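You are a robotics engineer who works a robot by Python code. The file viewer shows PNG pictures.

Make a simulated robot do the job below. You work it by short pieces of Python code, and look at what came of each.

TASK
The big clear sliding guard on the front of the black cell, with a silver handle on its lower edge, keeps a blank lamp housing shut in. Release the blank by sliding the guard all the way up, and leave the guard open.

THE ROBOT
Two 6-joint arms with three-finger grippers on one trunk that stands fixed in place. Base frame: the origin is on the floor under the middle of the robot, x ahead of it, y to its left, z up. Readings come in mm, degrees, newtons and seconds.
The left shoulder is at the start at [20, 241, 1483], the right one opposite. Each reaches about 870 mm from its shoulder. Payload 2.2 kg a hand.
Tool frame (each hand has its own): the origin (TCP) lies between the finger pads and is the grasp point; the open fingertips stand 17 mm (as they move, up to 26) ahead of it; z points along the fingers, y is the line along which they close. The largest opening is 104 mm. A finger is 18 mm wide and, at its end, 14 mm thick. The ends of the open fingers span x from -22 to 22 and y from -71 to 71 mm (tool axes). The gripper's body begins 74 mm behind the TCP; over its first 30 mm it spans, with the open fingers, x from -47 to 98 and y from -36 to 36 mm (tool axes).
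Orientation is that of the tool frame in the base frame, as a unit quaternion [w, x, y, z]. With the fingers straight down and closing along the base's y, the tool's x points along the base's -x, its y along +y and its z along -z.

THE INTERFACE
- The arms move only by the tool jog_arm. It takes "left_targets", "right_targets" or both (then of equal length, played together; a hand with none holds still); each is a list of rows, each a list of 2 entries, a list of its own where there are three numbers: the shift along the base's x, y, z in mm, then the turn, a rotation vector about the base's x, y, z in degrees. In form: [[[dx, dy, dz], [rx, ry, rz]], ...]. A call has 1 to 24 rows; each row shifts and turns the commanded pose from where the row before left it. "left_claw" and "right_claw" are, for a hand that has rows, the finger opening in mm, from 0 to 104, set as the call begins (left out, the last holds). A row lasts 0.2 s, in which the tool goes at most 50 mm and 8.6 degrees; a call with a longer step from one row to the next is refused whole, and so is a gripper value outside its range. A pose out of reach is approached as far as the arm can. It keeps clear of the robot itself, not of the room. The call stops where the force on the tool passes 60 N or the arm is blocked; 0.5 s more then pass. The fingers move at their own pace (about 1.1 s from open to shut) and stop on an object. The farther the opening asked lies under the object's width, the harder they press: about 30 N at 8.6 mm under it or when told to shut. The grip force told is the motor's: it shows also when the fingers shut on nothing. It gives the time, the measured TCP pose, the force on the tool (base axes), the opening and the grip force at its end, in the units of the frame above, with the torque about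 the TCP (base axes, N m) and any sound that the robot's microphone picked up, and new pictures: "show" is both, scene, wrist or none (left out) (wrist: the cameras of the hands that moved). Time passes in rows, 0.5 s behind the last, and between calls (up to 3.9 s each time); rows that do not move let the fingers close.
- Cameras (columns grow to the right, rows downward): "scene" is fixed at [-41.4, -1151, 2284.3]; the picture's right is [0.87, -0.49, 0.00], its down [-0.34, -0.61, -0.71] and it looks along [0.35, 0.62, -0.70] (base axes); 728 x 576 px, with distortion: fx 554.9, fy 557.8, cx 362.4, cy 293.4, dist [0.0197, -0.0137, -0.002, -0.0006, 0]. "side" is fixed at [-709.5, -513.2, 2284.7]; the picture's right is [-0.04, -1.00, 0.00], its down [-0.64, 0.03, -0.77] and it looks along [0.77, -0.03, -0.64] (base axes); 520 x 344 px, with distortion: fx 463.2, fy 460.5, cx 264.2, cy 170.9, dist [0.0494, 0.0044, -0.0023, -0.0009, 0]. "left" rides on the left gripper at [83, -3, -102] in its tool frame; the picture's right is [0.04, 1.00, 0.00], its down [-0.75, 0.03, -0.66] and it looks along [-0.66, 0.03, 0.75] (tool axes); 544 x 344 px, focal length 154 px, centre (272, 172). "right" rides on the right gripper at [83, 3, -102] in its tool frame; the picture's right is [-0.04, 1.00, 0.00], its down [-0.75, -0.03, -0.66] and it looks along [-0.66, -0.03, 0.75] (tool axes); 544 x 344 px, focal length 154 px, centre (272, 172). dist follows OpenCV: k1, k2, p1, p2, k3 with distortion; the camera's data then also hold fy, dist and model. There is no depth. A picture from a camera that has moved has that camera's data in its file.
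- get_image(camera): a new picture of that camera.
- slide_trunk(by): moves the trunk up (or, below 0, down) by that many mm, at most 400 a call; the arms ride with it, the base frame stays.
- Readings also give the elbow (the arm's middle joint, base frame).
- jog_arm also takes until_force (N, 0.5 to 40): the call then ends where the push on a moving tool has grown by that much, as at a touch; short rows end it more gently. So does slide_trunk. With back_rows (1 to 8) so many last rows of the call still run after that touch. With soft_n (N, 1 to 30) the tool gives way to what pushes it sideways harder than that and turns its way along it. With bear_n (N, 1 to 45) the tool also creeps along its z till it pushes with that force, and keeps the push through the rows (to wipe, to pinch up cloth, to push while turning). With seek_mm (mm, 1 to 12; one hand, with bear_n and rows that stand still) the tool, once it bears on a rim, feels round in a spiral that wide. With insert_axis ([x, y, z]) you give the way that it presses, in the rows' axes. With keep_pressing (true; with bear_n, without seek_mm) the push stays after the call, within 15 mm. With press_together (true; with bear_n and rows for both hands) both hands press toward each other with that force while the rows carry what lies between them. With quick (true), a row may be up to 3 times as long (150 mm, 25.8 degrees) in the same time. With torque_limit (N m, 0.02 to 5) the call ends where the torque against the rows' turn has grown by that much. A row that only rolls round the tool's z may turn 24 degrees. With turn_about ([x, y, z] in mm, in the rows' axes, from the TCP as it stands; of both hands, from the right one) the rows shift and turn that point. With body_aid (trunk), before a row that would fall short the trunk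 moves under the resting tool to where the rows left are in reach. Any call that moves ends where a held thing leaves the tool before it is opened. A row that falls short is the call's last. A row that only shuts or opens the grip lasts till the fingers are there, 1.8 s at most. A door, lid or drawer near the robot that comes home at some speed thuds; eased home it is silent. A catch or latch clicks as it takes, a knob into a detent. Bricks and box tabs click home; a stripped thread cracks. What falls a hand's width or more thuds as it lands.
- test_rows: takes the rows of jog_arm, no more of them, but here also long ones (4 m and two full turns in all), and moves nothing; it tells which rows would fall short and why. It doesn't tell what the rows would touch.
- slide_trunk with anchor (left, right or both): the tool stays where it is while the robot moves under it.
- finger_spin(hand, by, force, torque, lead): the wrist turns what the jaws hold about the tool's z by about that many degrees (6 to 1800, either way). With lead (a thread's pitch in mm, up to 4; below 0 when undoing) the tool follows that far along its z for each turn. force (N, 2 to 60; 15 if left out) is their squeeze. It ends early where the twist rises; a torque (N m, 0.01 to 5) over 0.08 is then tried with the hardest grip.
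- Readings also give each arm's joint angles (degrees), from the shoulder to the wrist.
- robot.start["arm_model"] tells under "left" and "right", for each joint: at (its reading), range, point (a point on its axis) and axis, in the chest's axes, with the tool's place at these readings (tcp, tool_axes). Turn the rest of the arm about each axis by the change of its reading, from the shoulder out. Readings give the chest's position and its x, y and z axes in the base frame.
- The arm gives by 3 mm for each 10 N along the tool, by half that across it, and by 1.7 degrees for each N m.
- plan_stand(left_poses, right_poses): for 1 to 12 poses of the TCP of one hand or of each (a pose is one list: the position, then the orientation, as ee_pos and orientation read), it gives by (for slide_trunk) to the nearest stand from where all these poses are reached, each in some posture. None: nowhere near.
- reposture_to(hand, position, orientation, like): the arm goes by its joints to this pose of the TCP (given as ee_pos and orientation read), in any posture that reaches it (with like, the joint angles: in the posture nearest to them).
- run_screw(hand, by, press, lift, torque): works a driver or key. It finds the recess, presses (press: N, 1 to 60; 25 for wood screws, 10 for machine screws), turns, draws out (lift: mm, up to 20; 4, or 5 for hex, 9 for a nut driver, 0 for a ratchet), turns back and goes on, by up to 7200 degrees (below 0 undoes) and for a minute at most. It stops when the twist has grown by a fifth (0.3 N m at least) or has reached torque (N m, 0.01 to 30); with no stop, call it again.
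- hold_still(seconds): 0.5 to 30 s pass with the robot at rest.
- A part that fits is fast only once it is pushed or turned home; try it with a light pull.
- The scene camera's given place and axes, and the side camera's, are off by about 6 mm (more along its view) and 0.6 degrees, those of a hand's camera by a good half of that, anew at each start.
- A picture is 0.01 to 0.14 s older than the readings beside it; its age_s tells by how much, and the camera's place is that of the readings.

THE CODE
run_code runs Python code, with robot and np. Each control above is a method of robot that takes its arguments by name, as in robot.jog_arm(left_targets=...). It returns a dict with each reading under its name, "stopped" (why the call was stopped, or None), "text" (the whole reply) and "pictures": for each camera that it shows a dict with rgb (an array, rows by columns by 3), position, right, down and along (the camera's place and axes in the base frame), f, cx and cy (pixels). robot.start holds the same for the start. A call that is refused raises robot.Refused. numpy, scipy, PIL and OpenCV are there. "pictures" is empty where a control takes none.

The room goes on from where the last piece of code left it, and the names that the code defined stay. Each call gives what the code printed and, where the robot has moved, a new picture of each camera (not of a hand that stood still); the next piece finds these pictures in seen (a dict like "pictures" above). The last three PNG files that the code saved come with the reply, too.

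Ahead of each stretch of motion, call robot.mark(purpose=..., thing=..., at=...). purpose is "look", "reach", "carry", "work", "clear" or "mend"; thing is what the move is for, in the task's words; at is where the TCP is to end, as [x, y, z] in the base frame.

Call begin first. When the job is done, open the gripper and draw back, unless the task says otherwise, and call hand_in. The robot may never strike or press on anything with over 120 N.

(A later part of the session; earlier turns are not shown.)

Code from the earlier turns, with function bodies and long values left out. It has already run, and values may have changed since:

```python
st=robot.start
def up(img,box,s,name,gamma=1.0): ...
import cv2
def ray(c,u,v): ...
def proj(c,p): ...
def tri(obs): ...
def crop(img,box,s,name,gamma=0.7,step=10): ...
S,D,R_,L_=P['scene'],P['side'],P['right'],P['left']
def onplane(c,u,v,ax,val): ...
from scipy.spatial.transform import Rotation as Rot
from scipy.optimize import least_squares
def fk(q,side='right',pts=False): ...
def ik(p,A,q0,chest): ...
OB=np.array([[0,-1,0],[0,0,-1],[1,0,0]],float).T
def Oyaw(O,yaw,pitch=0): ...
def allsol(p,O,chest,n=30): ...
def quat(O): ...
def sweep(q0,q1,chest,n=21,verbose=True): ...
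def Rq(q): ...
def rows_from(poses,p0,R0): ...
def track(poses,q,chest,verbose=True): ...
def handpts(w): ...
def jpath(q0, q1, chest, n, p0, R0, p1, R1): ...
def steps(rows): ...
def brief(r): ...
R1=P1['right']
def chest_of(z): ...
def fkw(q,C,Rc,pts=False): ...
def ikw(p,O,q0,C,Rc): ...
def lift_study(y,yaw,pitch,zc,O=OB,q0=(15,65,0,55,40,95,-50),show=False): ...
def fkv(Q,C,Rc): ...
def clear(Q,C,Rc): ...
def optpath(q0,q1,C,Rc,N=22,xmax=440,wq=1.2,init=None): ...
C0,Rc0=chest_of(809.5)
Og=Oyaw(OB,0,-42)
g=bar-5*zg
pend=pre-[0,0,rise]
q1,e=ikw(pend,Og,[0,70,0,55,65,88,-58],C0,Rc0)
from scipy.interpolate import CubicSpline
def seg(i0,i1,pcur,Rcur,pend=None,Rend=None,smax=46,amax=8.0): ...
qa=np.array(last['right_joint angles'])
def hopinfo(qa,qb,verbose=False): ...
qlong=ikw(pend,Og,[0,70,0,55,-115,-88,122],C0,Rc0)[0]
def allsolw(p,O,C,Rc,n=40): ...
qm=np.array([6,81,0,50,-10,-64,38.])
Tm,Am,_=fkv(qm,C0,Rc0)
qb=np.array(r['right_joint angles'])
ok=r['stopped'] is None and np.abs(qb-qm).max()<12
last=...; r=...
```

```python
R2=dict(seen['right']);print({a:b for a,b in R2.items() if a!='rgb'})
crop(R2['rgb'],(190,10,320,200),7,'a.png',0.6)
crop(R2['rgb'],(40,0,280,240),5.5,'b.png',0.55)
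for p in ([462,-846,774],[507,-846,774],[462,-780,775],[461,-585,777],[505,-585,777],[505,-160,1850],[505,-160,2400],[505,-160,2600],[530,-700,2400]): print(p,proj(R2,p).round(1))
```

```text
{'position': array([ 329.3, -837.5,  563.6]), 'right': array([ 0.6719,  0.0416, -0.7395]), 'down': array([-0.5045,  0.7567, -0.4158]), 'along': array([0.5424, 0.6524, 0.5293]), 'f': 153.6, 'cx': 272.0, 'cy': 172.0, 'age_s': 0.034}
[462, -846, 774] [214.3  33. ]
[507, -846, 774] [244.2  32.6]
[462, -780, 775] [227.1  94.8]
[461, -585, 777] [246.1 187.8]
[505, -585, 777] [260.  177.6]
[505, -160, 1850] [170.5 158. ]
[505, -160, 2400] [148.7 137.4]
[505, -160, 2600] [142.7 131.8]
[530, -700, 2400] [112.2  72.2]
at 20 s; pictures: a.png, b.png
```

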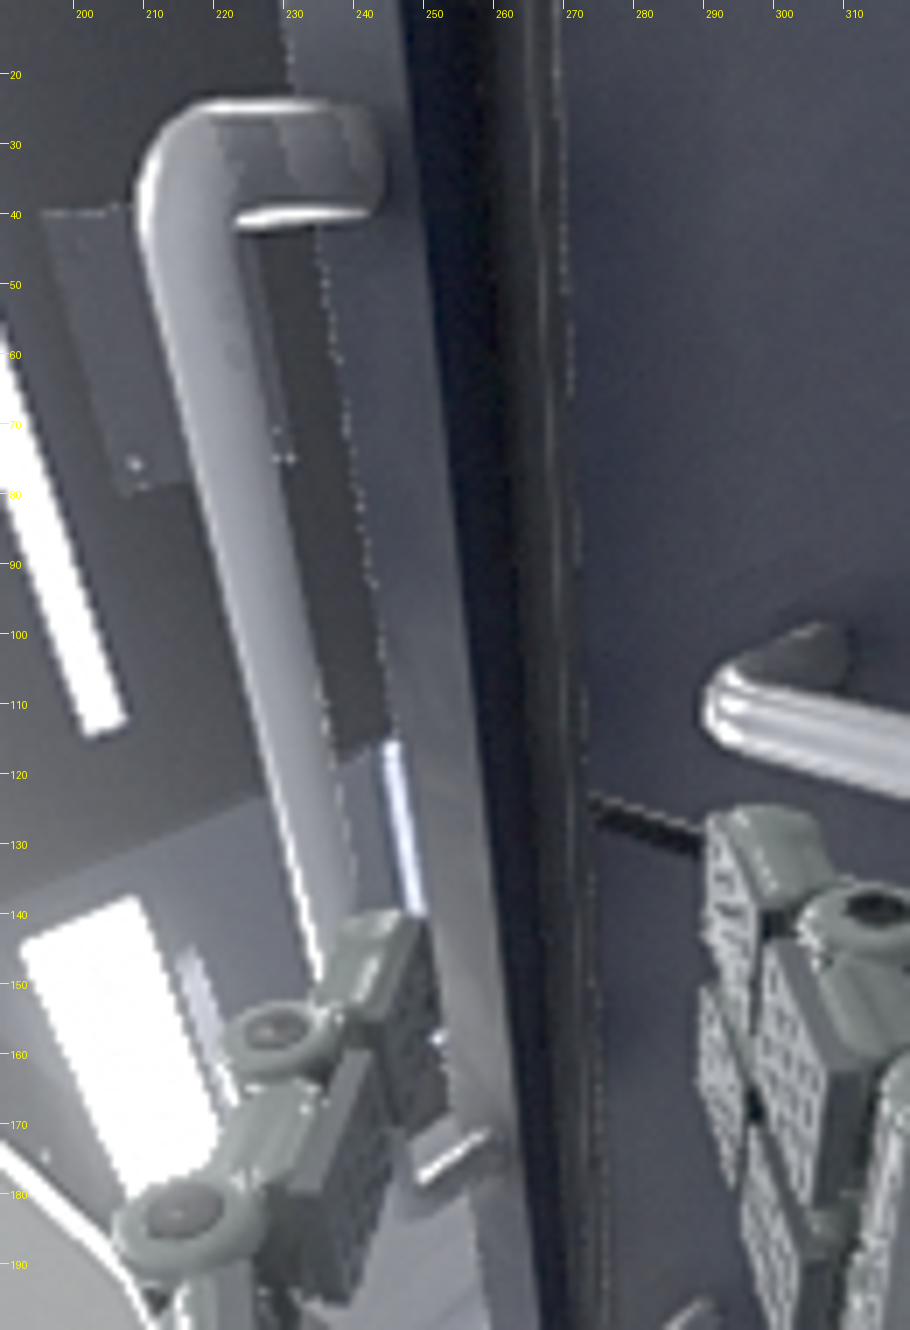

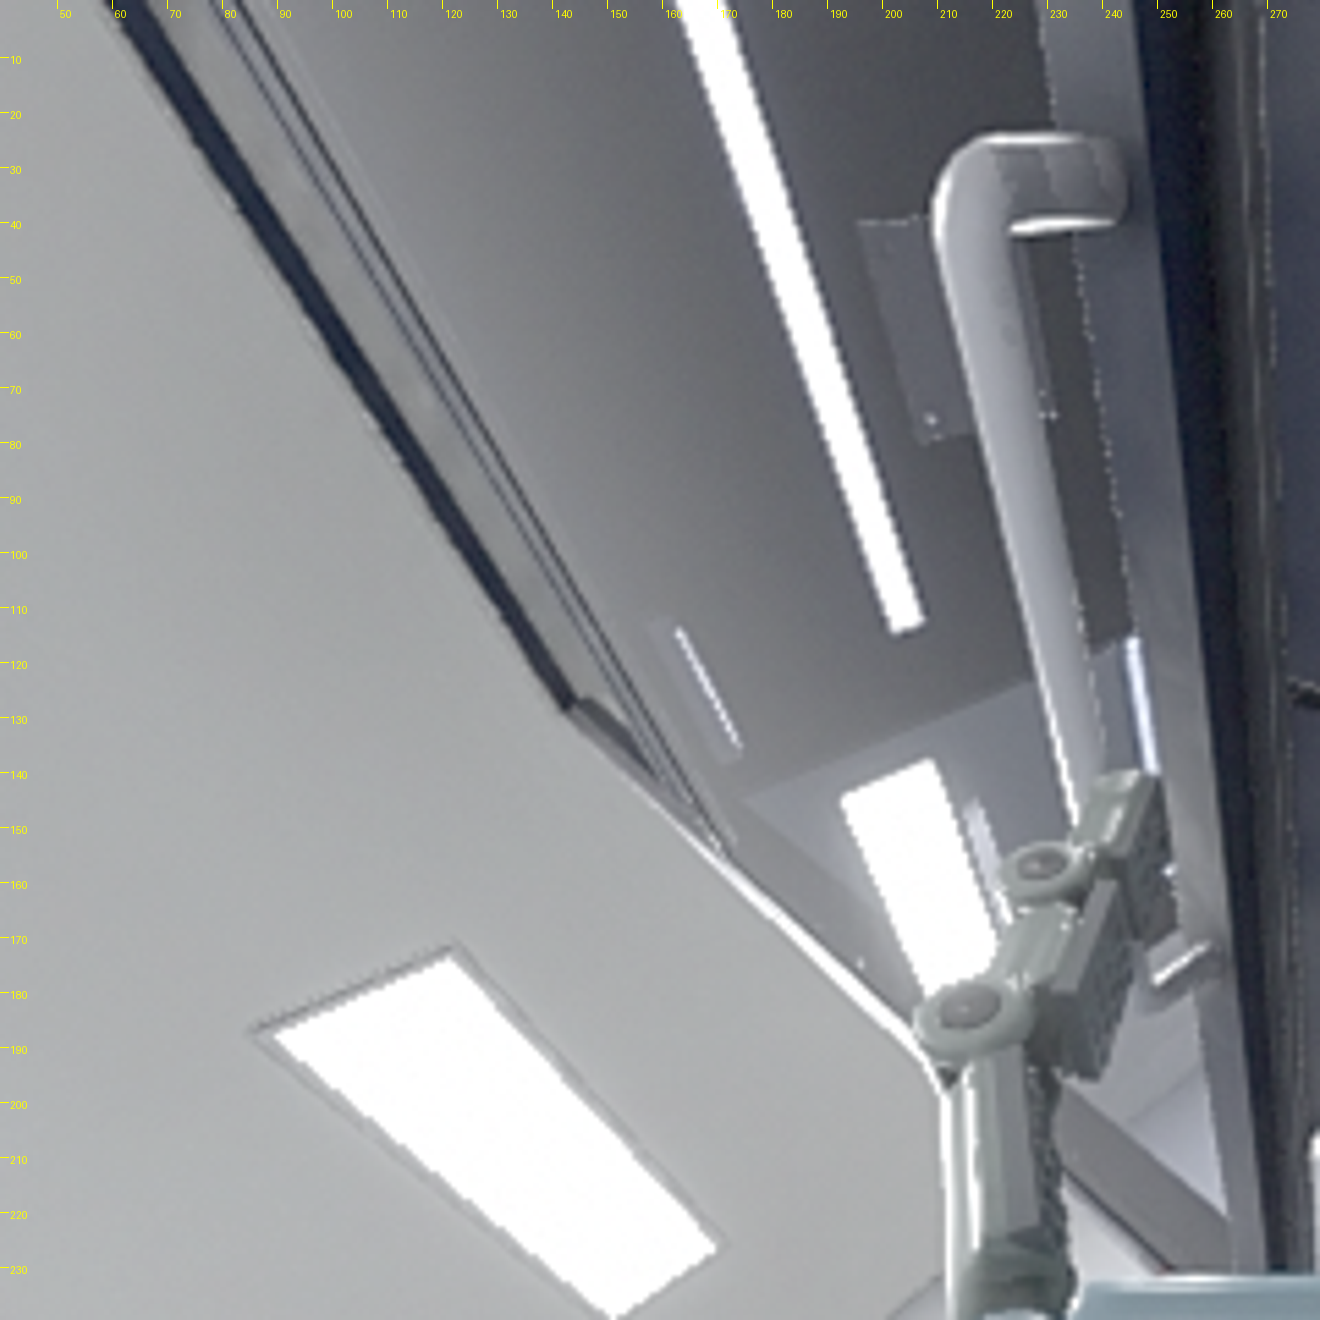

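```python
def tri_line(obs):
    # each obs: camera, pixel on the bar's axis; solve x,z of a line along y
    A=[];b=[]
    for c,u,v in obs:
        o,r=ray(c,u,v);n=np.array([r[2],-r[0]]);n/=np.linalg.norm(n);A.append(n);b.append(n@o[[0,2]])
    return np.linalg.lstsq(np.array(A),np.array(b),rcond=None)[0].round(1)
def edges_row(img,v,u0,u1): return img[v,u0:u1].mean(1).round(0)
for v in (60,100,120): print(v,edges_row(R2['rgb'],v,208,244))
for u in (70,82,100): print(u,R1['rgb'][216:236,u].mean(1).round(0))
print('bar',tri_line([(R1,82,225.9),(R2,229,100)]),tri_line([(R1,60,226.2),(R2,219.9,60)]))
print('cornerR',tri([(R1,43.5,226.5),(R2,214.2,32.5)]),'footR',tri([(R1,61,239.3),(R2,240,32)]))
print('frame lower edge',tri_line([(R1,82,232.3),(R2,256,100)]),'upper edge',tri_line([(R1,82,248),(R2,243.5,100)]))
for uv in ((171,157),(169,155),(143,129),(145,127),(159,141)): print(uv,onplane(R2,*uv,1,-165),onplane(R2,*uv,1,-150))
```

```text
60 [ 47.  48.  46.  44.  37.  64. 166. 140. 125. 123. 119. 114. 110. 103.
  86.  82.  76.  73.  48.  40.  41.  30.  25.  26.  25.  25.  25.  24.
  26.  47.  38.  33.  33.  34.  34.  36.]
100 [ 46.  45.  44.  43.  43.  42.  42.  40.  38.  39.  37.  37.  36.  34.
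  42. 115. 149. 127. 122. 117. 110. 103.  96.  86.  79.  68.  42.  27.
  29.  28.  28.  28.  27.  27.  25.  24.]
120 [ 52.  51.  51.  51.  51.  48.  47.  47.  49.  47.  45.  46.  45.  44.
  44.  44.  42.  42.  37.  58. 161. 153. 123. 118. 113. 107. 100.  91.
  84.  76.  72.  70.  68.  66.  65.  52.]
70 [ 43.  42.  41.  40.  37.  48. 122. 129. 130. 131. 137. 160. 184. 158.
 179. 103.  38.  35.  33.  29.]
82 [ 43.  42.  41.  41.  34.  52. 143. 130. 129. 132. 141. 180. 184. 158.
 189.  78.  17.  33.  35.  35.]
100 [ 39.  39.  38.  36.  35.  87. 132. 127. 129. 133. 155. 232. 171. 175.
 166.  54.  34.  30.  32.  34.]
bar [463.3 774.8] [462.5 775.1]
cornerR (array([ 463.6, -845.6,  774. ]), [1.6, 1.6]) footR (array([ 503.5, -845.3,  775.2]), [2.4, 2.4])
frame lower edge [503.1 760. ] upper edge [503.9 793.6]
(171, 157) [ 512. -165. 1852.] [ 516. -150. 1881.]
(169, 155) [ 513. -165. 1896.] [ 517. -150. 1926.]
(143, 129) [ 527. -165. 2664.] [ 532. -150. 2711.]
(145, 127) [ 558. -165. 2706.] [ 563. -150. 2754.]
(159, 141) [ 544. -165. 2223.] [ 549. -150. 2260.]
at 20 s; pictures: none, as the robot has not moved
```

```python
def toolcam(c,r):
    Rt=Rq(r['right_orientation']).as_matrix();p=np.array(r['right_ee_pos'])
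    d=dict(c);d['position']=Rt.T@(np.array(c['position'])-p)
    for k in ('right','down','along'): d[k]=Rt.T@np.array(c[k])
    return d
TC=toolcam(R2,last)
for uv in ((291,125.5),(294,124.7),(304,125.5),(307,129)): print('two-finger side',onplane(TC,*uv,0,22))
for uv in ((250,140),(247,139.8),(239,141)): print('single side',onplane(TC,*uv,0,9))
print('knuckle',onplane(TC,325,140,0,22),onplane(TC,340,164,0,22))
import inspect
def lift_study2(y,pitch,zc,retract=6):
    Om=Oyaw(OB,0,pitch);g=np.array([463,y,775.])-retract*Om[:,2]
    q,e=ikw(g,Om,(0,70,0,55,-115,-88,122),*chest_of(zc));qs=q.copy()
    if e>.5: return 'no start'
    m4=99;m5=0
    for z in list(np.arange(zc+40,1549,40))+[1549]:
        q,e=ikw(g+[0,0,z-zc],Om,q,*chest_of(z));m4=min(m4,q[3]);m5=min(m5,q[4])
        if e>.5: return 'trunk ends',z
    d=1549-zc;out=[]
    while d<1000:
        q2,e=ikw(g+[0,0,d+10],Om,q,*chest_of(1549))
        if e>.5 or q2[1]>86: break
        q=q2;d+=10
    return qs.round(0).tolist(),'min j4',round(m4),'min j5',round(m5),'travel',d,q.round(0).tolist()
for y,pt,zc in ((-755,-42,895),(-762,-42,888),(-762,-44,880),(-770,-42,882),(-770,-44,875)):
    print(y,pt,zc,lift_study2(y,pt,zc))
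```

```text
two-finger side [22. 18. 33.]
two-finger side [22. 21. 34.]
two-finger side [22. 30. 32.]
two-finger side [22. 31. 24.]
single side [  9. -21.  32.]
single side [  9. -24.  33.]
single side [  9. -32.  31.]
knuckle [22. 42.  4.] [ 22.  43. -26.]
-755 -42 895 ([-6.0, 75.0, 0.0, 59.0, -113.0, -81.0, 120.0], 'min j4', 38, 'min j5', -156, 'travel', 804, [-9.0, 82.0, 0.0, 62.0, -116.0, -60.0, 123.0])
-762 -42 888 ([-7.0, 76.0, 0.0, 58.0, -112.0, -81.0, 121.0], 'min j4', 36, 'min j5', -157, 'travel', 821, [-8.0, 84.0, 0.0, 61.0, -117.0, -59.0, 125.0])
-762 -44 880 ([-6.0, 76.0, 0.0, 58.0, -111.0, -82.0, 121.0], 'min j4', 35, 'min j5', -158, 'travel', 849, [-7.0, 86.0, 0.0, 61.0, -115.0, -59.0, 124.0])
-770 -42 882 ([-6.0, 76.0, 0.0, 56.0, -112.0, -81.0, 123.0], 'min j4', 33, 'min j5', -160, 'travel', 837, [-4.0, 83.0, 0.0, 59.0, -121.0, -57.0, 128.0])
-770 -44 875 ([-4.0, 76.0, 0.0, 56.0, -112.0, -82.0, 123.0], 'min j4', 31, 'min j5', -161, 'travel', 874, [-2.0, 85.0, 0.0, 59.0, -119.0, -55.0, 128.0])
at 20 s; pictures: none, as the robot has not moved
```

```python
robot.mark(purpose="reach",thing="silver handle of the sliding guard",at=[456,-764,768])
r=robot.slide_trunk(by=75);brief(r);last=r
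```

```text
stopped None
time_s 21.6
right_ee_pos [402.2, -755.3, 710.2]
right_orientation [-0.646, 0.287, -0.286, 0.647]
right_ft_force [0.4, 0.5, -0.5]
right_ft_torque [-0.01, 0.0, -0.01]
right_width 38.6
right_grip_force 0.0
right_joint angles [-9.8, 69.3, 0.0, 54.8, -116.2, -87.9, 122.5]
chest position [95.2, 0.1, 882.8]
trunk travel left (down, up) [-75.0, 667.0]
at 22 s; pictures: scene, right, left, side
```

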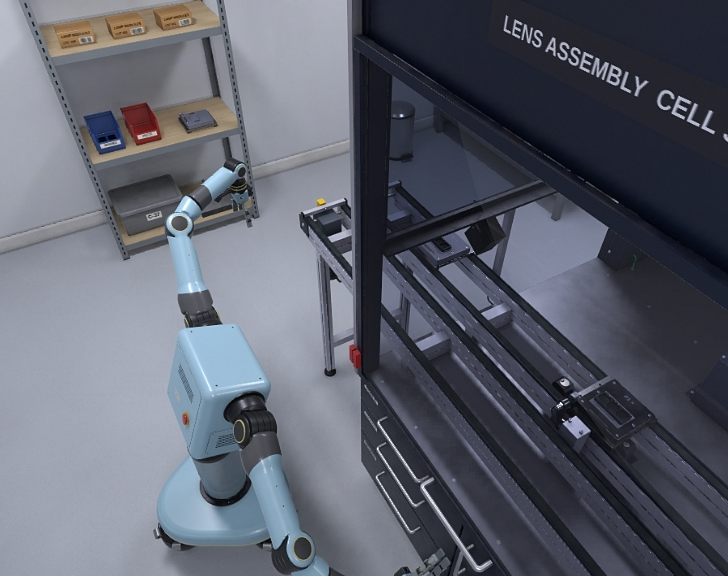

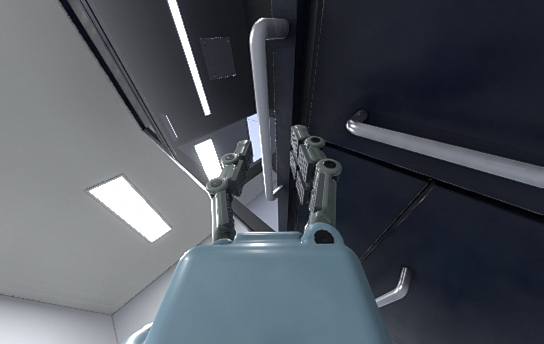

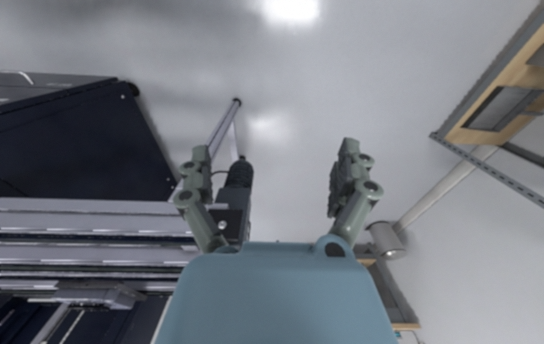

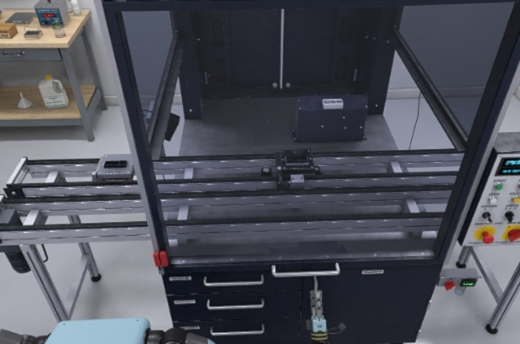

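```python
R3=dict(seen['right'])
crop(R3['rgb'],(220,5,340,215),6,'a.png',0.6)
for v in (60,100,140): print(v,R3['rgb'][v,246:282].mean(1).round(0))
for p in ([463,-846,775],[463,-810,775],[463,-764,775],[463,-700,775],[503.5,-764,760],[503.5,-764,793.6]): print(p,proj(R3,p).round(1))
```

```text
60 [ 24.  22.  25.  15.  43. 142. 178. 155. 142. 135. 135. 132. 126. 123.
 116. 108. 102.  93.  87.  80.  45.  27.  28.  29.  30.  31.  30.  45.
  34.  34.  35.  34.  35.  38.  39.  40.]
100 [ 26.  26.  25.  26.  27.  27.  25.  22.  23.  94. 176. 151. 133. 130.
 127. 126. 119. 115. 109. 102.  92.  83.  58.  29.  28.  29.  30.  33.
  73.  40.  37.  39.  41.  41.  42.  43.]
140 [255. 169.  83.  98. 192. 238. 233. 229. 229. 230. 230. 230. 226. 231.
 255. 171. 124. 125. 126. 118. 113. 109. 100.  99. 116.  78.  79.  78.
  94. 175.  74.  48.  51.  53.  52.  51.]
[463, -846, 775] [260.4  30.1]
[463, -810, 775] [263.3  76. ]
[463, -764, 775] [266.  118.3]
[463, -700, 775] [268.6 159.2]
[503.5, -764, 760] [294.6 111.5]
[503.5, -764, 793.6] [275.9 106.6]
at 22 s; pictures: a.png
```

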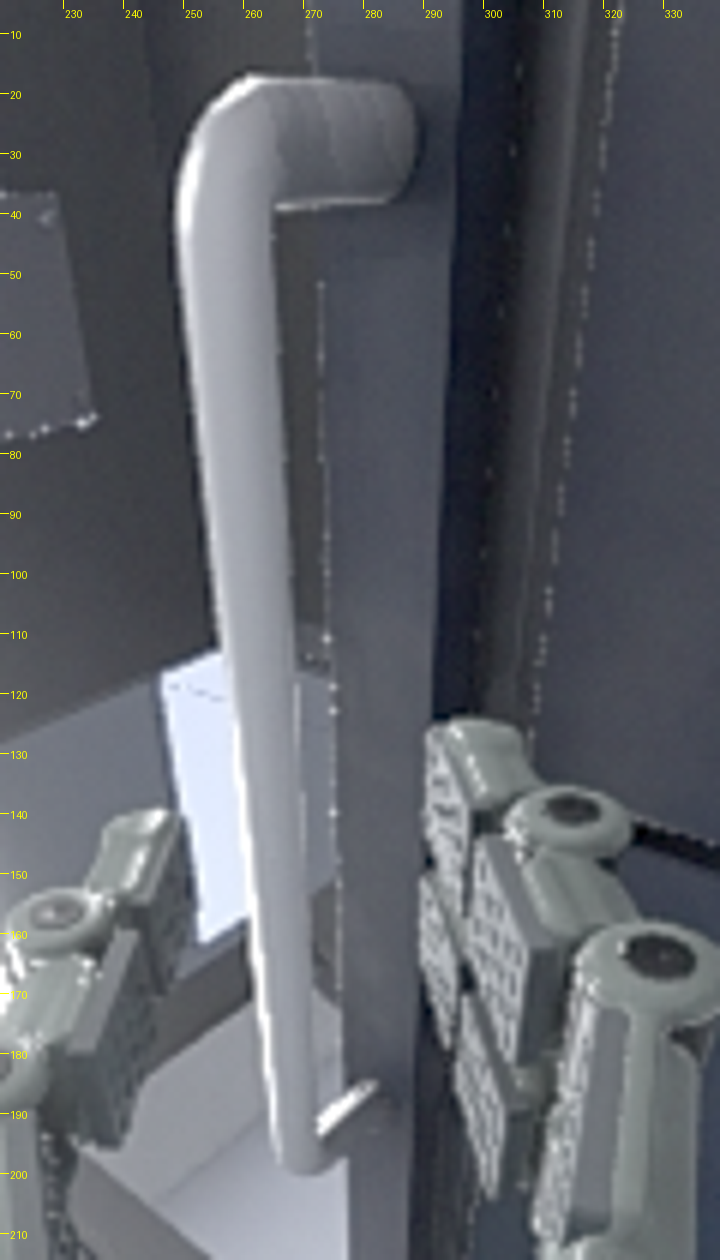

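```python
b23=tri_line([(R2,228.9,100),(R3,261.5,100),(R2,220,60),(R3,258.0,60)])
b13=tri_line([(R1,82,226.1),(R3,261.5,100),(R1,70,226.3),(R3,258.0,60)])
print(b23,b13)
print('frame',tri_line([(R1,82,248),(R3,274.3,100)]),tri_line([(R1,82,232.3),(R3,292,100)]),tri_line([(R2,256,100),(R3,292,100)]),tri_line([(R2,243.5,100),(R3,274.3,100)]))
pc=np.array(last['right_ee_pos']);Rc_=Rq(last['right_orientation'])
Og=Oyaw(OB,0,-43);Rg=Rot.from_matrix(Og);zg=Og[:,2];yg=Og[:,1]
bar=np.array([b13[0],-764,b13[1]])+1.0*yg
print('bar in tool',Rc_.inv().apply(bar-pc).round(1))
g=bar-9*zg;print(g)
C3=np.array(last['chest position']);Rc3=np.array(last['chest axes']).T
print(ikw(g,Og,last['right_joint angles'],C3,Rc3))
posesA=[(g-d*zg,Rg) for d in (58,36,18,6,0)]
rowsA=rows_from(posesA,pc,Rc_);print(steps(rowsA));print(robot.test_rows(right_targets=rowsA)['text'])
```

```text
[474.  792.5] [459.9 777.7]
frame [501.7 794.9] [499.6 762.5] [515.  773.5] [511.9 804.1]
bar in tool [  8.8 -10.2  88.1]
[ 453.99981505 -764.          770.83066106]
(array([  -6.46822632,   75.66047989,    0.        ,   57.35931798,
       -112.17163634,  -81.44384603,  121.890357  ]), np.float64(3.1133994636542896e-13))
[(25, np.float64(0.8)), (22, np.float64(0.0)), (18, np.float64(0.0)), (12, np.float64(0.0)), (6, np.float64(0.0))]
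every row is in reach
at 22 s; pictures: scene, side
```

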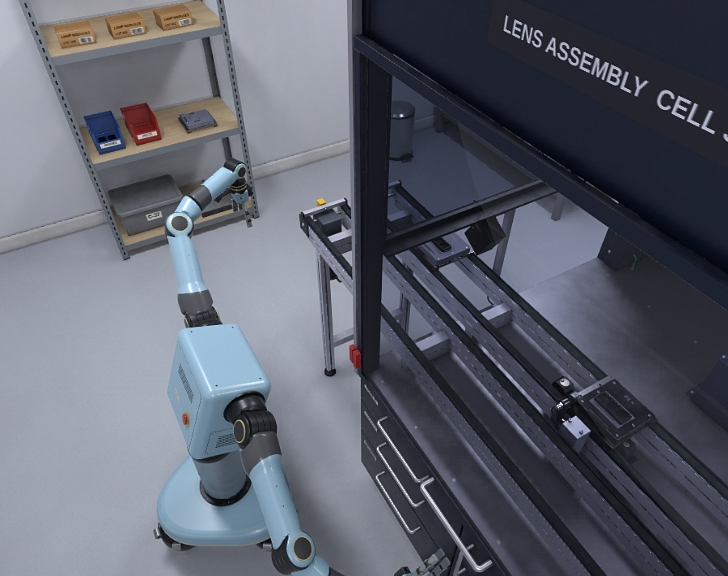

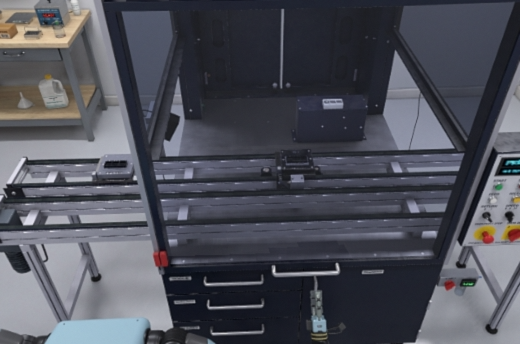

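```python
def ang(c,u,v):
    o,r=ray(c,u,v);return np.arctan2(r[2],r[0])
for nm,c,a,b in (('R1',R1,(82,221.3),(82,230.9)),('R1',R1,(100,220.9),(100,230.7)),('R2',R2,(222.6,100),(234.0,100)),('R2',R2,(213.4,60),(225.9,60)),('R3',R3,(254.9,100),(268.1,100)),('R3',R3,(250.3,60),(265.7,60))):
    w=abs(ang(c,*a)-ang(c,*b));o=c['position']
    print(nm,'dia if at b13',(w*np.hypot(b13[0]-o[0],b13[1]-o[2])).round(1),'if at b23',(w*np.hypot(b23[0]-o[0],b23[1]-o[2])).round(1))
print({a:b for a,b in R3.items() if a!='rgb'})
for nm,x,z in (('b13',*b13),('b23',*b23)):
    print(nm,'right leg y',onplane(R3,257,28.3,0,x),'left corner',onplane(R3,268,197.5,0,x), onplane(R2,214.5,32.5,0,x))
# far features: does the picture agree with the stated camera pose?
g2=cv2.cvtColor(R2['rgb'],cv2.COLOR_RGB2GRAY);g3=cv2.cvtColor(R3['rgb'],cv2.COLOR_RGB2GRAY)
p2=np.array([[121,174],[89,188],[151,239],[168,226],[143,129],[113,311],[203,113]],np.float32).reshape(-1,1,2)
p3,_,_=cv2.calcOpticalFlowPyrLK(g2,g3,p2,None,winSize=(13,13))
for a,b in zip(p2[:,0],p3[:,0]): print(a,b.round(1),tri([(R2,*a),(R3,*b)]))
```

```text
R1 dia if at b13 16.5 if at b23 16.7
R1 dia if at b13 16.8 if at b23 17.0
R2 dia if at b13 16.2 if at b23 17.5
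R2 dia if at b13 15.3 if at b23 16.6
R3 dia if at b13 15.4 if at b23 17.0
R3 dia if at b13 15.4 if at b23 17.1
{'position': array([ 328.3, -839.9,  639.1]), 'right': array([ 0.6704,  0.0375, -0.7411]), 'down': array([-0.5057,  0.7539, -0.4192]), 'along': array([0.543 , 0.6558, 0.5244]), 'f': 153.6, 'cx': 272.0, 'cy': 172.0, 'age_s': 0.031}
b13 right leg y [ 460. -847.  776.] left corner [ 460. -607.  780.] [ 460. -846.  770.]
b23 right leg y [ 474. -848.  791.] left corner [ 474. -583.  796.] [ 474. -847.  792.]
[121. 174.] [121.1 175.9] (array([  88.8,  355.1, 2965. ]), [1.2, 1.2])
[ 89. 188.] [ 87.7 190.6] (array([-197.9,  312.5, 2872.8]), [2.8, 2.8])
[151. 239.] [151.3 241.6] (array([-180.9, 1490. , 2845. ]), [2.9, 2.9])
[168. 226.] [169.  228.2] (array([ 108.3, 1344.7, 2730.1]), [0.7, 0.7])
[143. 129.] [143.6 129.7] (array([ 571. ,  -13.1, 3137.5]), [0.8, 0.8])
[113. 311.] [112.6 314.6] (array([-1190.9,  2382.6,  2850.2]), [2.9, 2.9])
[203. 113.] [206.  113.7] (array([1045.2, -272.5, 2246.2]), [0.3, 0.3])
at 22 s; pictures: none, as the robot has not moved
```

```python
crop(R1['rgb'],(120,125,340,225),6.5,'a.png',0.6)
crop(R2['rgb'],(240,90,530,275),5,'b.png',0.6)
crop(R3['rgb'],(255,95,445,320),6,'c.png',0.6)
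```

```text
at 22 s; pictures: a.png, b.png, c.png
```

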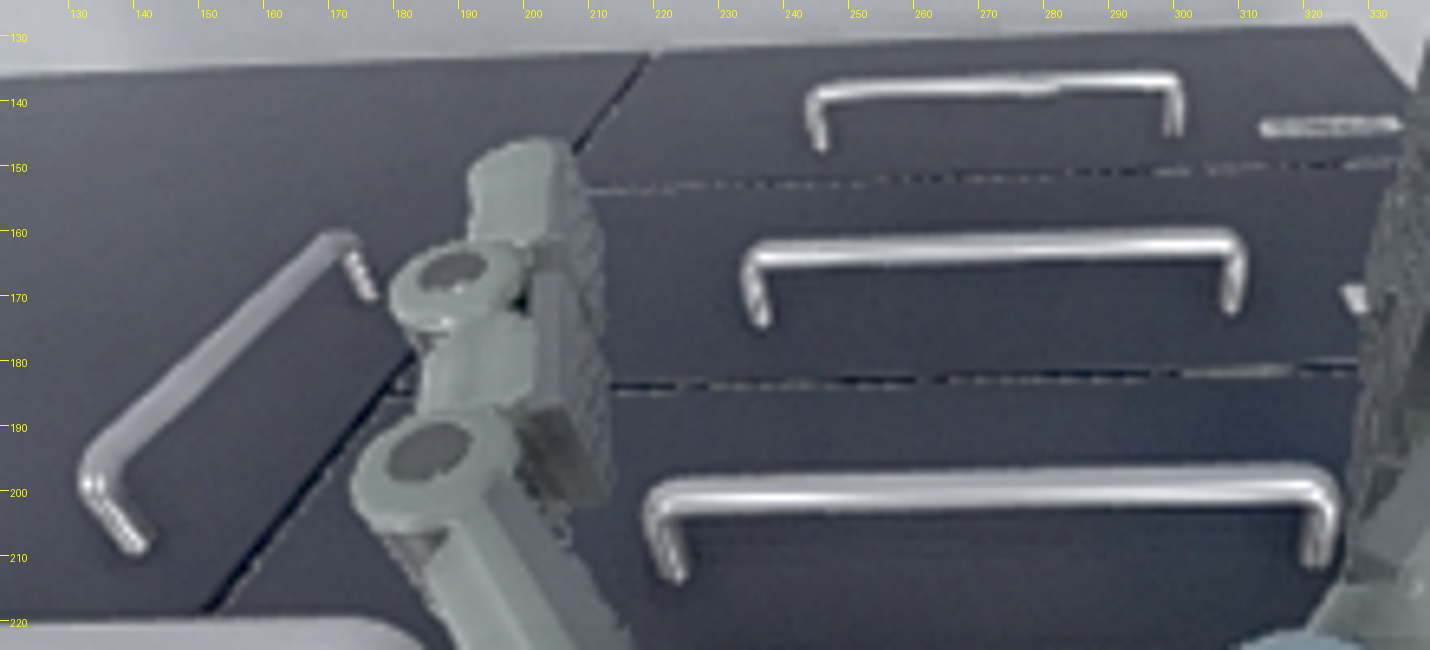

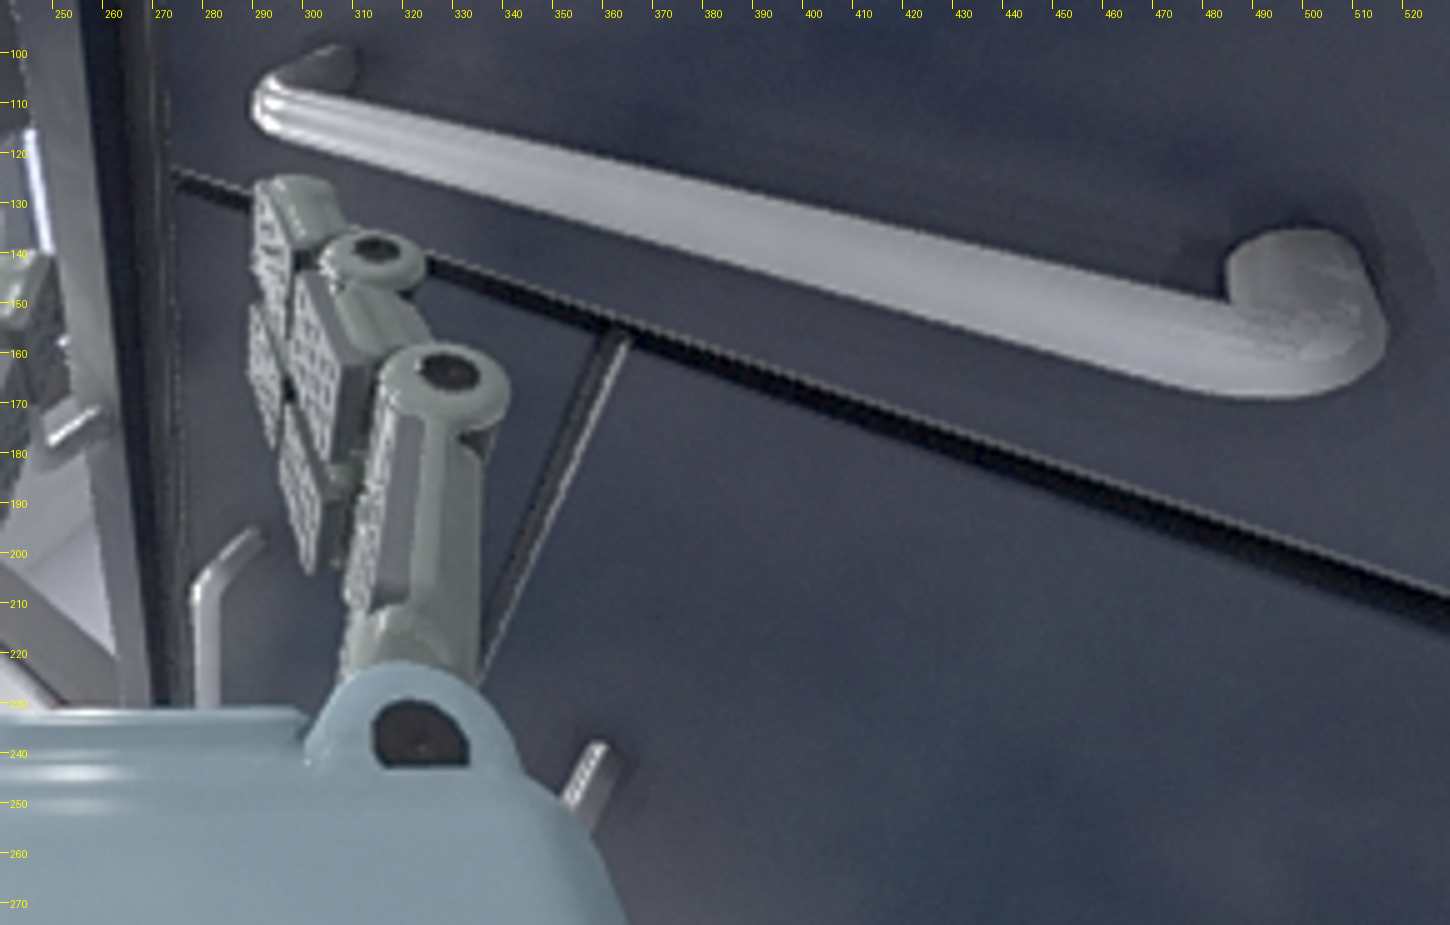

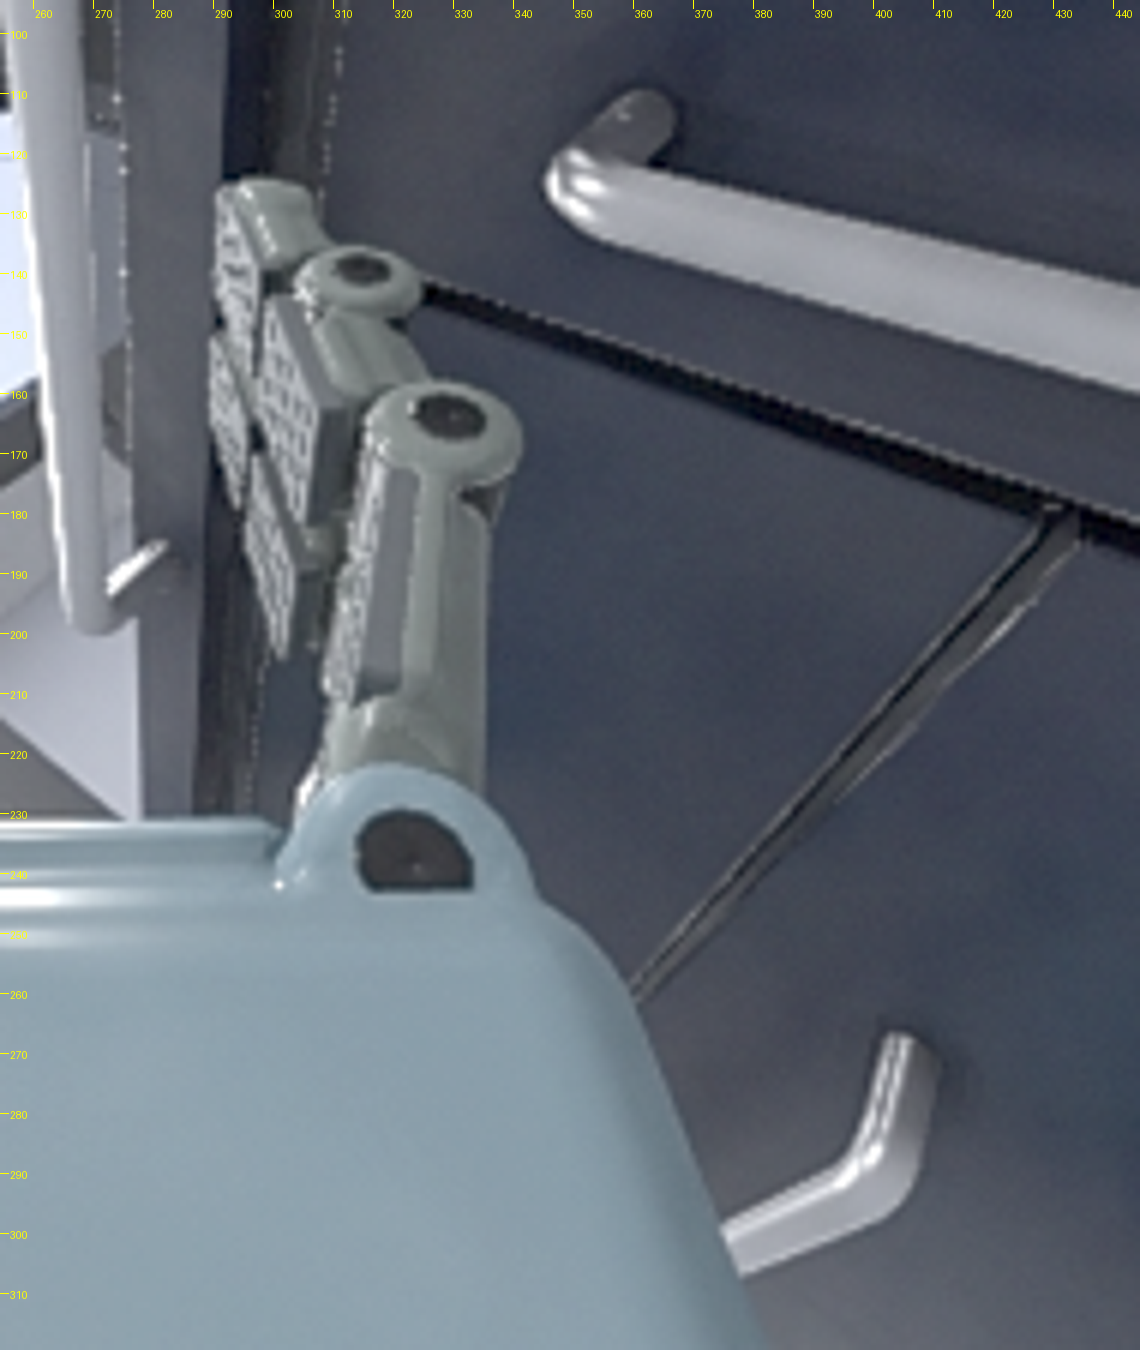

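```python
cams={'S':S,'D':D,'R0':R_,'R1':R1,'R2':R2,'R3':R3}
Rt={'R0':Rq(st['right_orientation']).as_matrix(),'R1':Rq([-0.057,0.001,0.998,-0.002]).as_matrix(),'R2':Rq([-0.647,0.284,-0.287,0.647]).as_matrix(),'R3':Rq([-0.646,0.287,-0.286,0.647]).as_matrix()}
F={'cL':{'S':(420.3,485.3),'D':(273.4,274.6),'R0':(241,105.9),'R1':(178.2,224.1),'R3':(268,197.3)},
'cR':{'S':(477.8,570.3),'D':(338.3,272),'R0':(194,108.3),'R1':(43.5,226.5),'R2':(214.3,32.7),'R3':(255.3,28.5)},
'fL':{'S':(432.5,478),'D':(272.8,265),'R0':(242.3,114.2),'R1':(186.5,237.8),'R2':(259,174),'R3':(281.5,187.5)},
'fR':{'S':(491,561),'D':(336.2,262.8),'R0':(196.6,116.2),'R1':(61,239.3),'R2':(240.5,32),'R3':(283,28)},
'doorTopC':{'R1':(133.3,198.5),'R2':(292,109.5),'R3':(349,126),'R0':(214.3,106)},
'doorTopF':{'R1':(140.5,207.3),'R2':(306.5,103),'R3':(362,114),'S':(472,545),'R0':(216.8,112)},
'doorBotC':{'R1':(171.8,161),'R2':(508,162),'D':(313.1,307.8),'R0':(222,97.3)},
'doorBotF':{'R1':(176.5,169.3),'R2':(496,143.5),'S':(464,568.3),'R0':(223.5,102.5)},
'T':{'R1':(179,184.8),'R2':(363,155),'R3':(432,179.5),'D':(302,290),'R0':(229.8,106)},
'dr1F':{'R1':(223.7,212.5),'R2':(290.3,197),'S':(427.3,476),'D':(261.7,274.3),'R0':(252.7,111.3)},
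'dr1C':{'R1':(220.3,201.2),'R2':(280.5,207.5),'S':(417,481.7),'D':(262,282.2),'R0':(251.3,105)},
'dr2F':{'R1':(237,173.5),'R2':(360.5,240.5),'R3':(405.5,270),'S':(423.5,500.3),'D':(262,298.5)},
'dr2C':{'R1':(235,163.7),'R3':(402.5,293),'S':(414.3,505.8),'D':(262.5,305.3)}}
names=list(F);X0=np.array([tri([(cams[c],)+uv for c,uv in F[n].items()])[0] for n in names])
def adj(c,dp,dr):
    d=dict(c);d['position']=np.array(c['position'])+dp;Rr=Rot.from_rotvec(np.radians(dr))
    for k in ('right','down','along'): d[k]=Rr.apply(np.array(c[k]))
    return d
def build(x):
    out={'S':adj(S,x[0:3],x[3:6]),'D':adj(D,x[6:9],x[9:12])}
    for i,k in enumerate(('R0','R1','R2','R3')):
        n=x[18+6*i:24+6*i];out[k]=adj(cams[k],Rt[k]@x[12:15]+n[:3],Rt[k]@x[15:18]+n[3:])
    return out
sig=np.r_[[7]*3,[.6]*3,[7]*3,[.6]*3,[4]*3,[.35]*3,np.tile([.7,.7,.7,.12,.12,.12],4)]
def f(x):
    cc=build(x);X=x[42:].reshape(-1,3);r=[x[:42]/sig]
    for i,n in enumerate(names):
        for c,uv in F[n].items(): r.append((proj(cc[c],X[i])-uv)/(0.7 if c in('S','D','R0') else 1.0))
    return np.concatenate(r)
s=least_squares(f,np.r_[np.zeros(42),X0.ravel()],loss='soft_l1');X=s.x[42:].reshape(-1,3)
print('cost',s.cost,'mount',s.x[12:18].round(2),'S',s.x[:6].round(2),'D',s.x[6:12].round(2))
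cov=np.linalg.inv(s.jac.T@s.jac);sd=np.sqrt(np.diag(cov))[42:].reshape(-1,3)
for n,p,d in zip(names,X,sd): print(n,p.round(1),d.round(1))
cc=build(s.x);mount=s.x[12:18]
print('bar',tri_line([(cc['R1'],82,226.1),(cc['R3'],261.5,100),(cc['R2'],228.3,100)]),tri_line([(cc['R2'],228.3,100),(cc['R3'],261.5,100)]))
TC2=adj(TC,mount[:3],mount[3:])
for uv in ((291,125.5),(304,125.5),(307,129)): print('two-finger side',onplane(TC2,*uv,0,22))
for uv in ((250,140),(239,141)): print('single side',onplane(TC2,*uv,0,9))
```

```text
cost 14.775449844080796 mount [ 0.65  1.37 -6.12  0.16 -0.34  0.23] S [ 0.37  0.09 -0.35 -0.21  0.31 -0.26] D [ 0.45  1.15 -0.37  0.33 -0.25  0.16]
cL [ 463.1 -586.7  784. ] [3.5 3.2 2.4]
cR [ 465.  -846.9  781.7] [3.4 2.9 2.2]
fL [ 506.3 -586.   784. ] [3.5 3.2 2.3]
fR [ 507.8 -846.9  783.1] [3.5 2.9 2.3]
doorTopC [ 491.9 -766.7  679.7] [4.  3.1 2.4]
doorTopF [ 526.9 -767.1  679.4] [3.9 3.  2.3]
doorBotC [ 491.7 -768.2  499.1] [4.5 3.2 2.9]
doorBotF [ 526.1 -765.8  500.6] [4.5 3.2 2.9]
T [ 529.1 -714.9  588.1] [4.4 3.3 2.5]
dr1F [ 527.3 -540.6  701.2] [3.9 3.4 2.9]
dr1C [ 489.1 -540.5  700.2] [3.7 3.4 2.9]
dr2F [ 527.8 -540.9  535. ] [4.  3.7 3. ]
dr2C [ 490.7 -540.3  532.1] [4.  3.7 3.2]
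bar [465.  782.4] [464.  781.1]
two-finger side [22. 19. 26.]
two-finger side [22. 30. 25.]
two-finger side [22. 32. 18.]
single side [  9. -21.  26.]
single side [  9. -31.  24.]
at 22 s; pictures: none, as the robot has not moved
```

```python
bar=np.array([464.5,-764,782.3]);g=bar-6*zg+0.5*yg;print(g,ikw(g,Og,last['right_joint angles'],C3,Rc3)[0].round(0))
posesA=[(g-d*zg,Rg) for d in (62,36,16,5,0)]
rowsA=rows_from(posesA,pc,Rc_);print(steps(rowsA));t=robot.test_rows(right_targets=rowsA)['text'];print(t)
if t.startswith('every row'):
    robot.mark(purpose="reach",thing="silver handle of the sliding guard",at=[float(v) for v in g.round(0)])
    r=robot.jog_arm(right_targets=rowsA,right_claw=33,until_force=6);brief(r);last=r
```

```text
[ 460.45287697 -764.          777.84233299] [  -6.   76.    0.   58. -112.  -81.  122.]
[(30, np.float64(0.8)), (26, np.float64(0.0)), (20, np.float64(0.0)), (11, np.float64(0.0)), (5, np.float64(0.0))]
every row is in reach
stopped None
time_s 25.8
right_ee_pos [460.7, -764.0, 776.7]
right_orientation [-0.647, 0.282, -0.285, 0.649]
right_ft_force [-0.5, 0.1, 0.1]
right_ft_torque [0.02, -0.01, -0.03]
right_width 33.1
right_grip_force 0.1
right_joint angles [-7.2, 77.0, 0.0, 58.0, -110.7, -80.8, 121.5]
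chest position [94.9, 0.1, 882.9]
trunk travel left (down, up) [-75.0, 667.0]
at 26 s; pictures: scene, right, side
```

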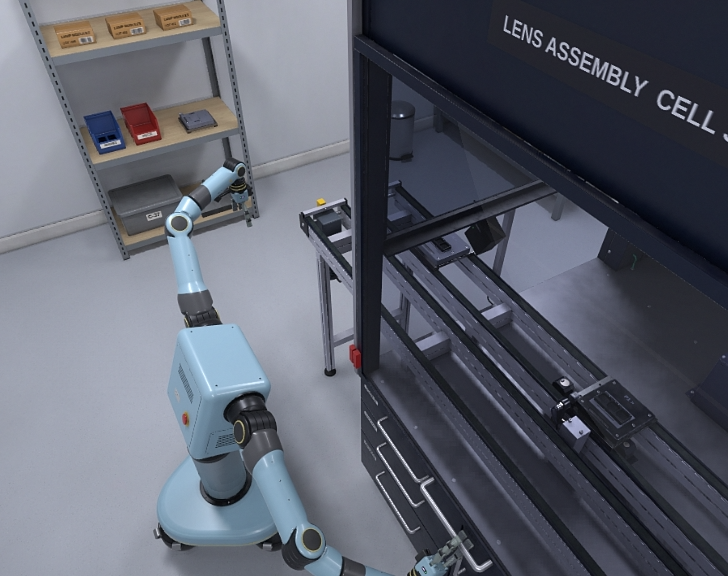

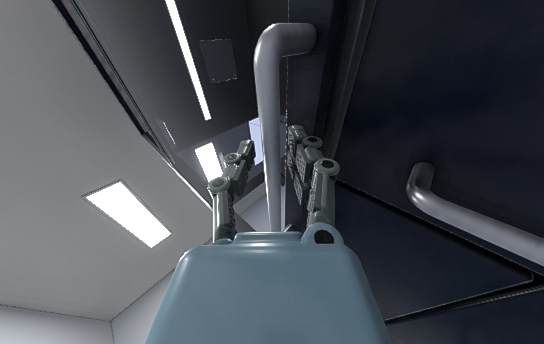

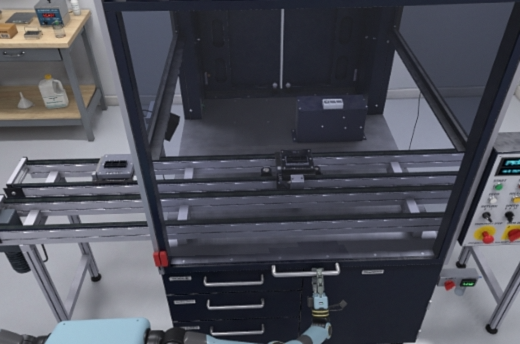

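```python
R4=dict(seen['right']);Rt4=Rq(last['right_orientation']).as_matrix();c4=adj(R4,Rt4@mount[:3],Rt4@mount[3:])
for v in (60,100,200): print(v,R4['rgb'][v,250:288].mean(1).round(0))
for y in (-847,-830,-800,-764,-700): print(y,proj(c4,[464.5,y,782.3]).round(1),proj(c4,np.array([464.5,y,782.3])-8*yg).round(1),proj(c4,np.array([464.5,y,782.3])+8*yg).round(1))
crop(R4['rgb'],(200,10,350,245),5,'a.png',0.6)
```

```text
60 [ 22.  18.  21.  86. 178. 240. 251. 172. 144. 137. 134. 130. 130. 129.
 127. 125. 123. 118. 114. 112. 107. 102.  96.  91.  82.  75.  67.  62.
  55.  47.  35.  27.  27.  29.  30.  29.  29.  43.]
100 [ 22.  24.  23.  21.  22.  18.  47. 144. 153. 147. 140. 132. 127. 125.
 123. 123. 120. 117. 113. 108. 103.  99.  93.  88.  80.  75.  67.  64.
  62.  61.  30.  28.  28.  30.  28.  28.  46.  35.]
200 [103. 101. 101. 102. 103.  98.  92.  88.  90.  96.  97. 100. 102. 106.
 106. 104. 116. 225. 180. 122. 115. 114. 113. 111. 108. 103.  98.  94.
  89.  83.  79. 142. 137. 141. 149.  77.  41.  45.]
-847 [261.7  40.6] [247.8  41.4] [275.6  39.7]
-830 [264.   75.1] [251.7  75.8] [276.4  74.5]
-800 [267.1 120.3] [256.8 120.8] [277.4 119.8]
-764 [269.7 158. ] [261.1 158.3] [278.3 157.7]
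-700 [272.6 201.1] [265.9 201.3] [279.2 200.9]
at 26 s; pictures: a.png
```

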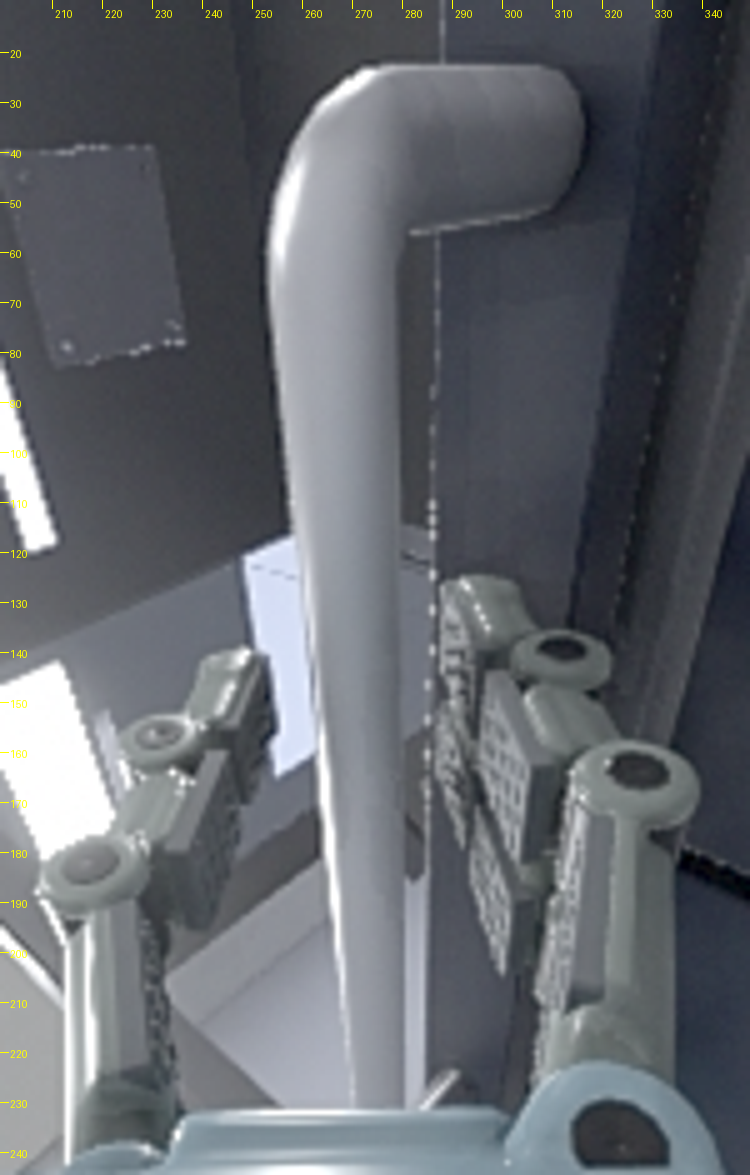

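```python
robot.mark(purpose="reach",thing="silver handle of the sliding guard",at=[float(v) for v in g.round(0)])
r=robot.jog_arm(right_targets=[[[0,0,0],[0,0,0]]],right_claw=0);print(r['text']);last=r
```

```text
time_s: 26.6
left_ee_pos: [433.8, 667.2, 933.8]
left_orientation: [0.0, 0.0, 1.0, 0.002]
left_ft_force: [-0.3, 0.1, 1.0]
left_mean force: [0.01, -0.06, 0.12]
left_ft_torque: [0.0, 0.03, 0.01]
left_width: 104.1
left_grip_force: 0.1
left_joint angles: [16.7, 124.9, 0.0, 62.0, -56.6, 101.1, 156.8]
left_elbow: [161.1, 523.2, 1066.8]
right_ee_pos: [461.4, -765.0, 777.5]
right_orientation: [-0.648, 0.281, -0.283, 0.649]
right_ft_force: [2.7, -1.7, -0.7]
right_mean force: [1.4, -1.67, 0.18]
right_ft_torque: [0.03, -0.01, -0.08]
right_width: 11.0
right_grip_force: 29.0
right_joint angles: [-6.3, 76.5, 0.0, 57.9, -111.2, -80.6, 121.6]
right_elbow: [103.2, -574.9, 790.6]
right joints allow a turn about the tool's z of: [50.0, -290.0]
trunk travel left (down, up): [-75.0, 667.0]
chest position: [95.2, -0.1, 882.8]
chest axes: [[0.9305, 0.0002, -0.3664], [-0.0001, 1.0, 0.0003], [0.3664, -0.0002, 0.9305]]
at 27 s; pictures: scene, right, side
```

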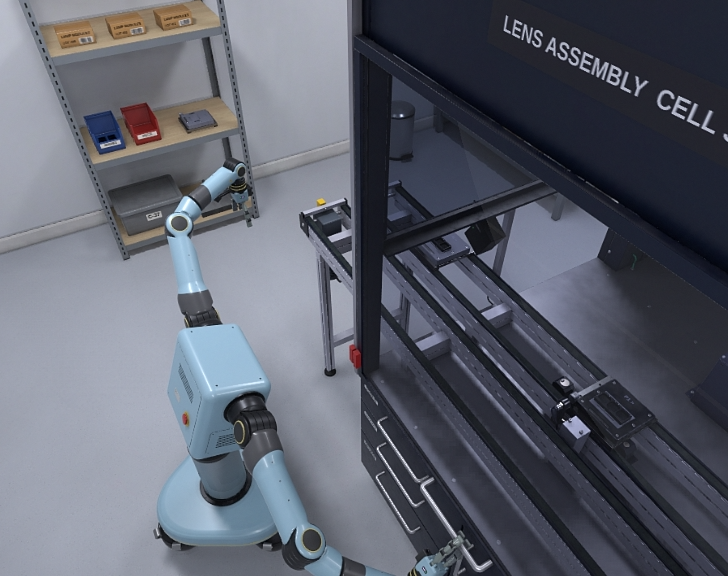

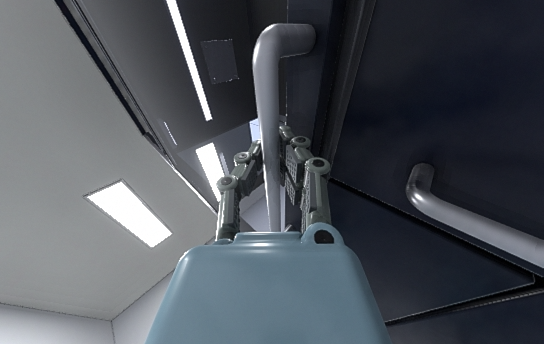

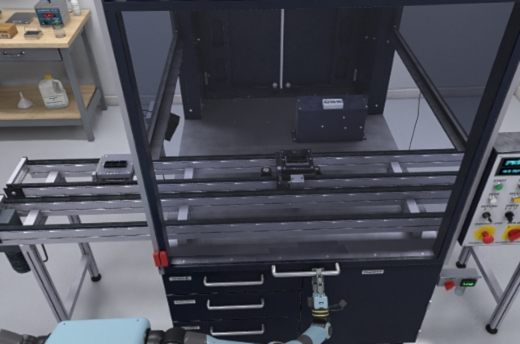

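```python
R5=dict(seen['right'])
crop(R5['rgb'],(210,105,345,240),8,'a.png',0.6)
c5=adj(R5,Rt4@mount[:3],Rt4@mount[3:]);T5=toolcam(c5,last)
for z in (26,15,6,0,-10): print(z,proj(T5,[22,8,z]).round(1),proj(T5,[9,-8,z]).round(1))
```

```text
26 [279.6 124.7] [263.6 137.9]
15 [280.1 130.1] [263.  143.8]
6 [280.5 135. ] [262.6 149.1]
0 [280.8 138.6] [262.2 152.9]
-10 [281.3 145.3] [261.6 159.9]
at 27 s; pictures: a.png
```

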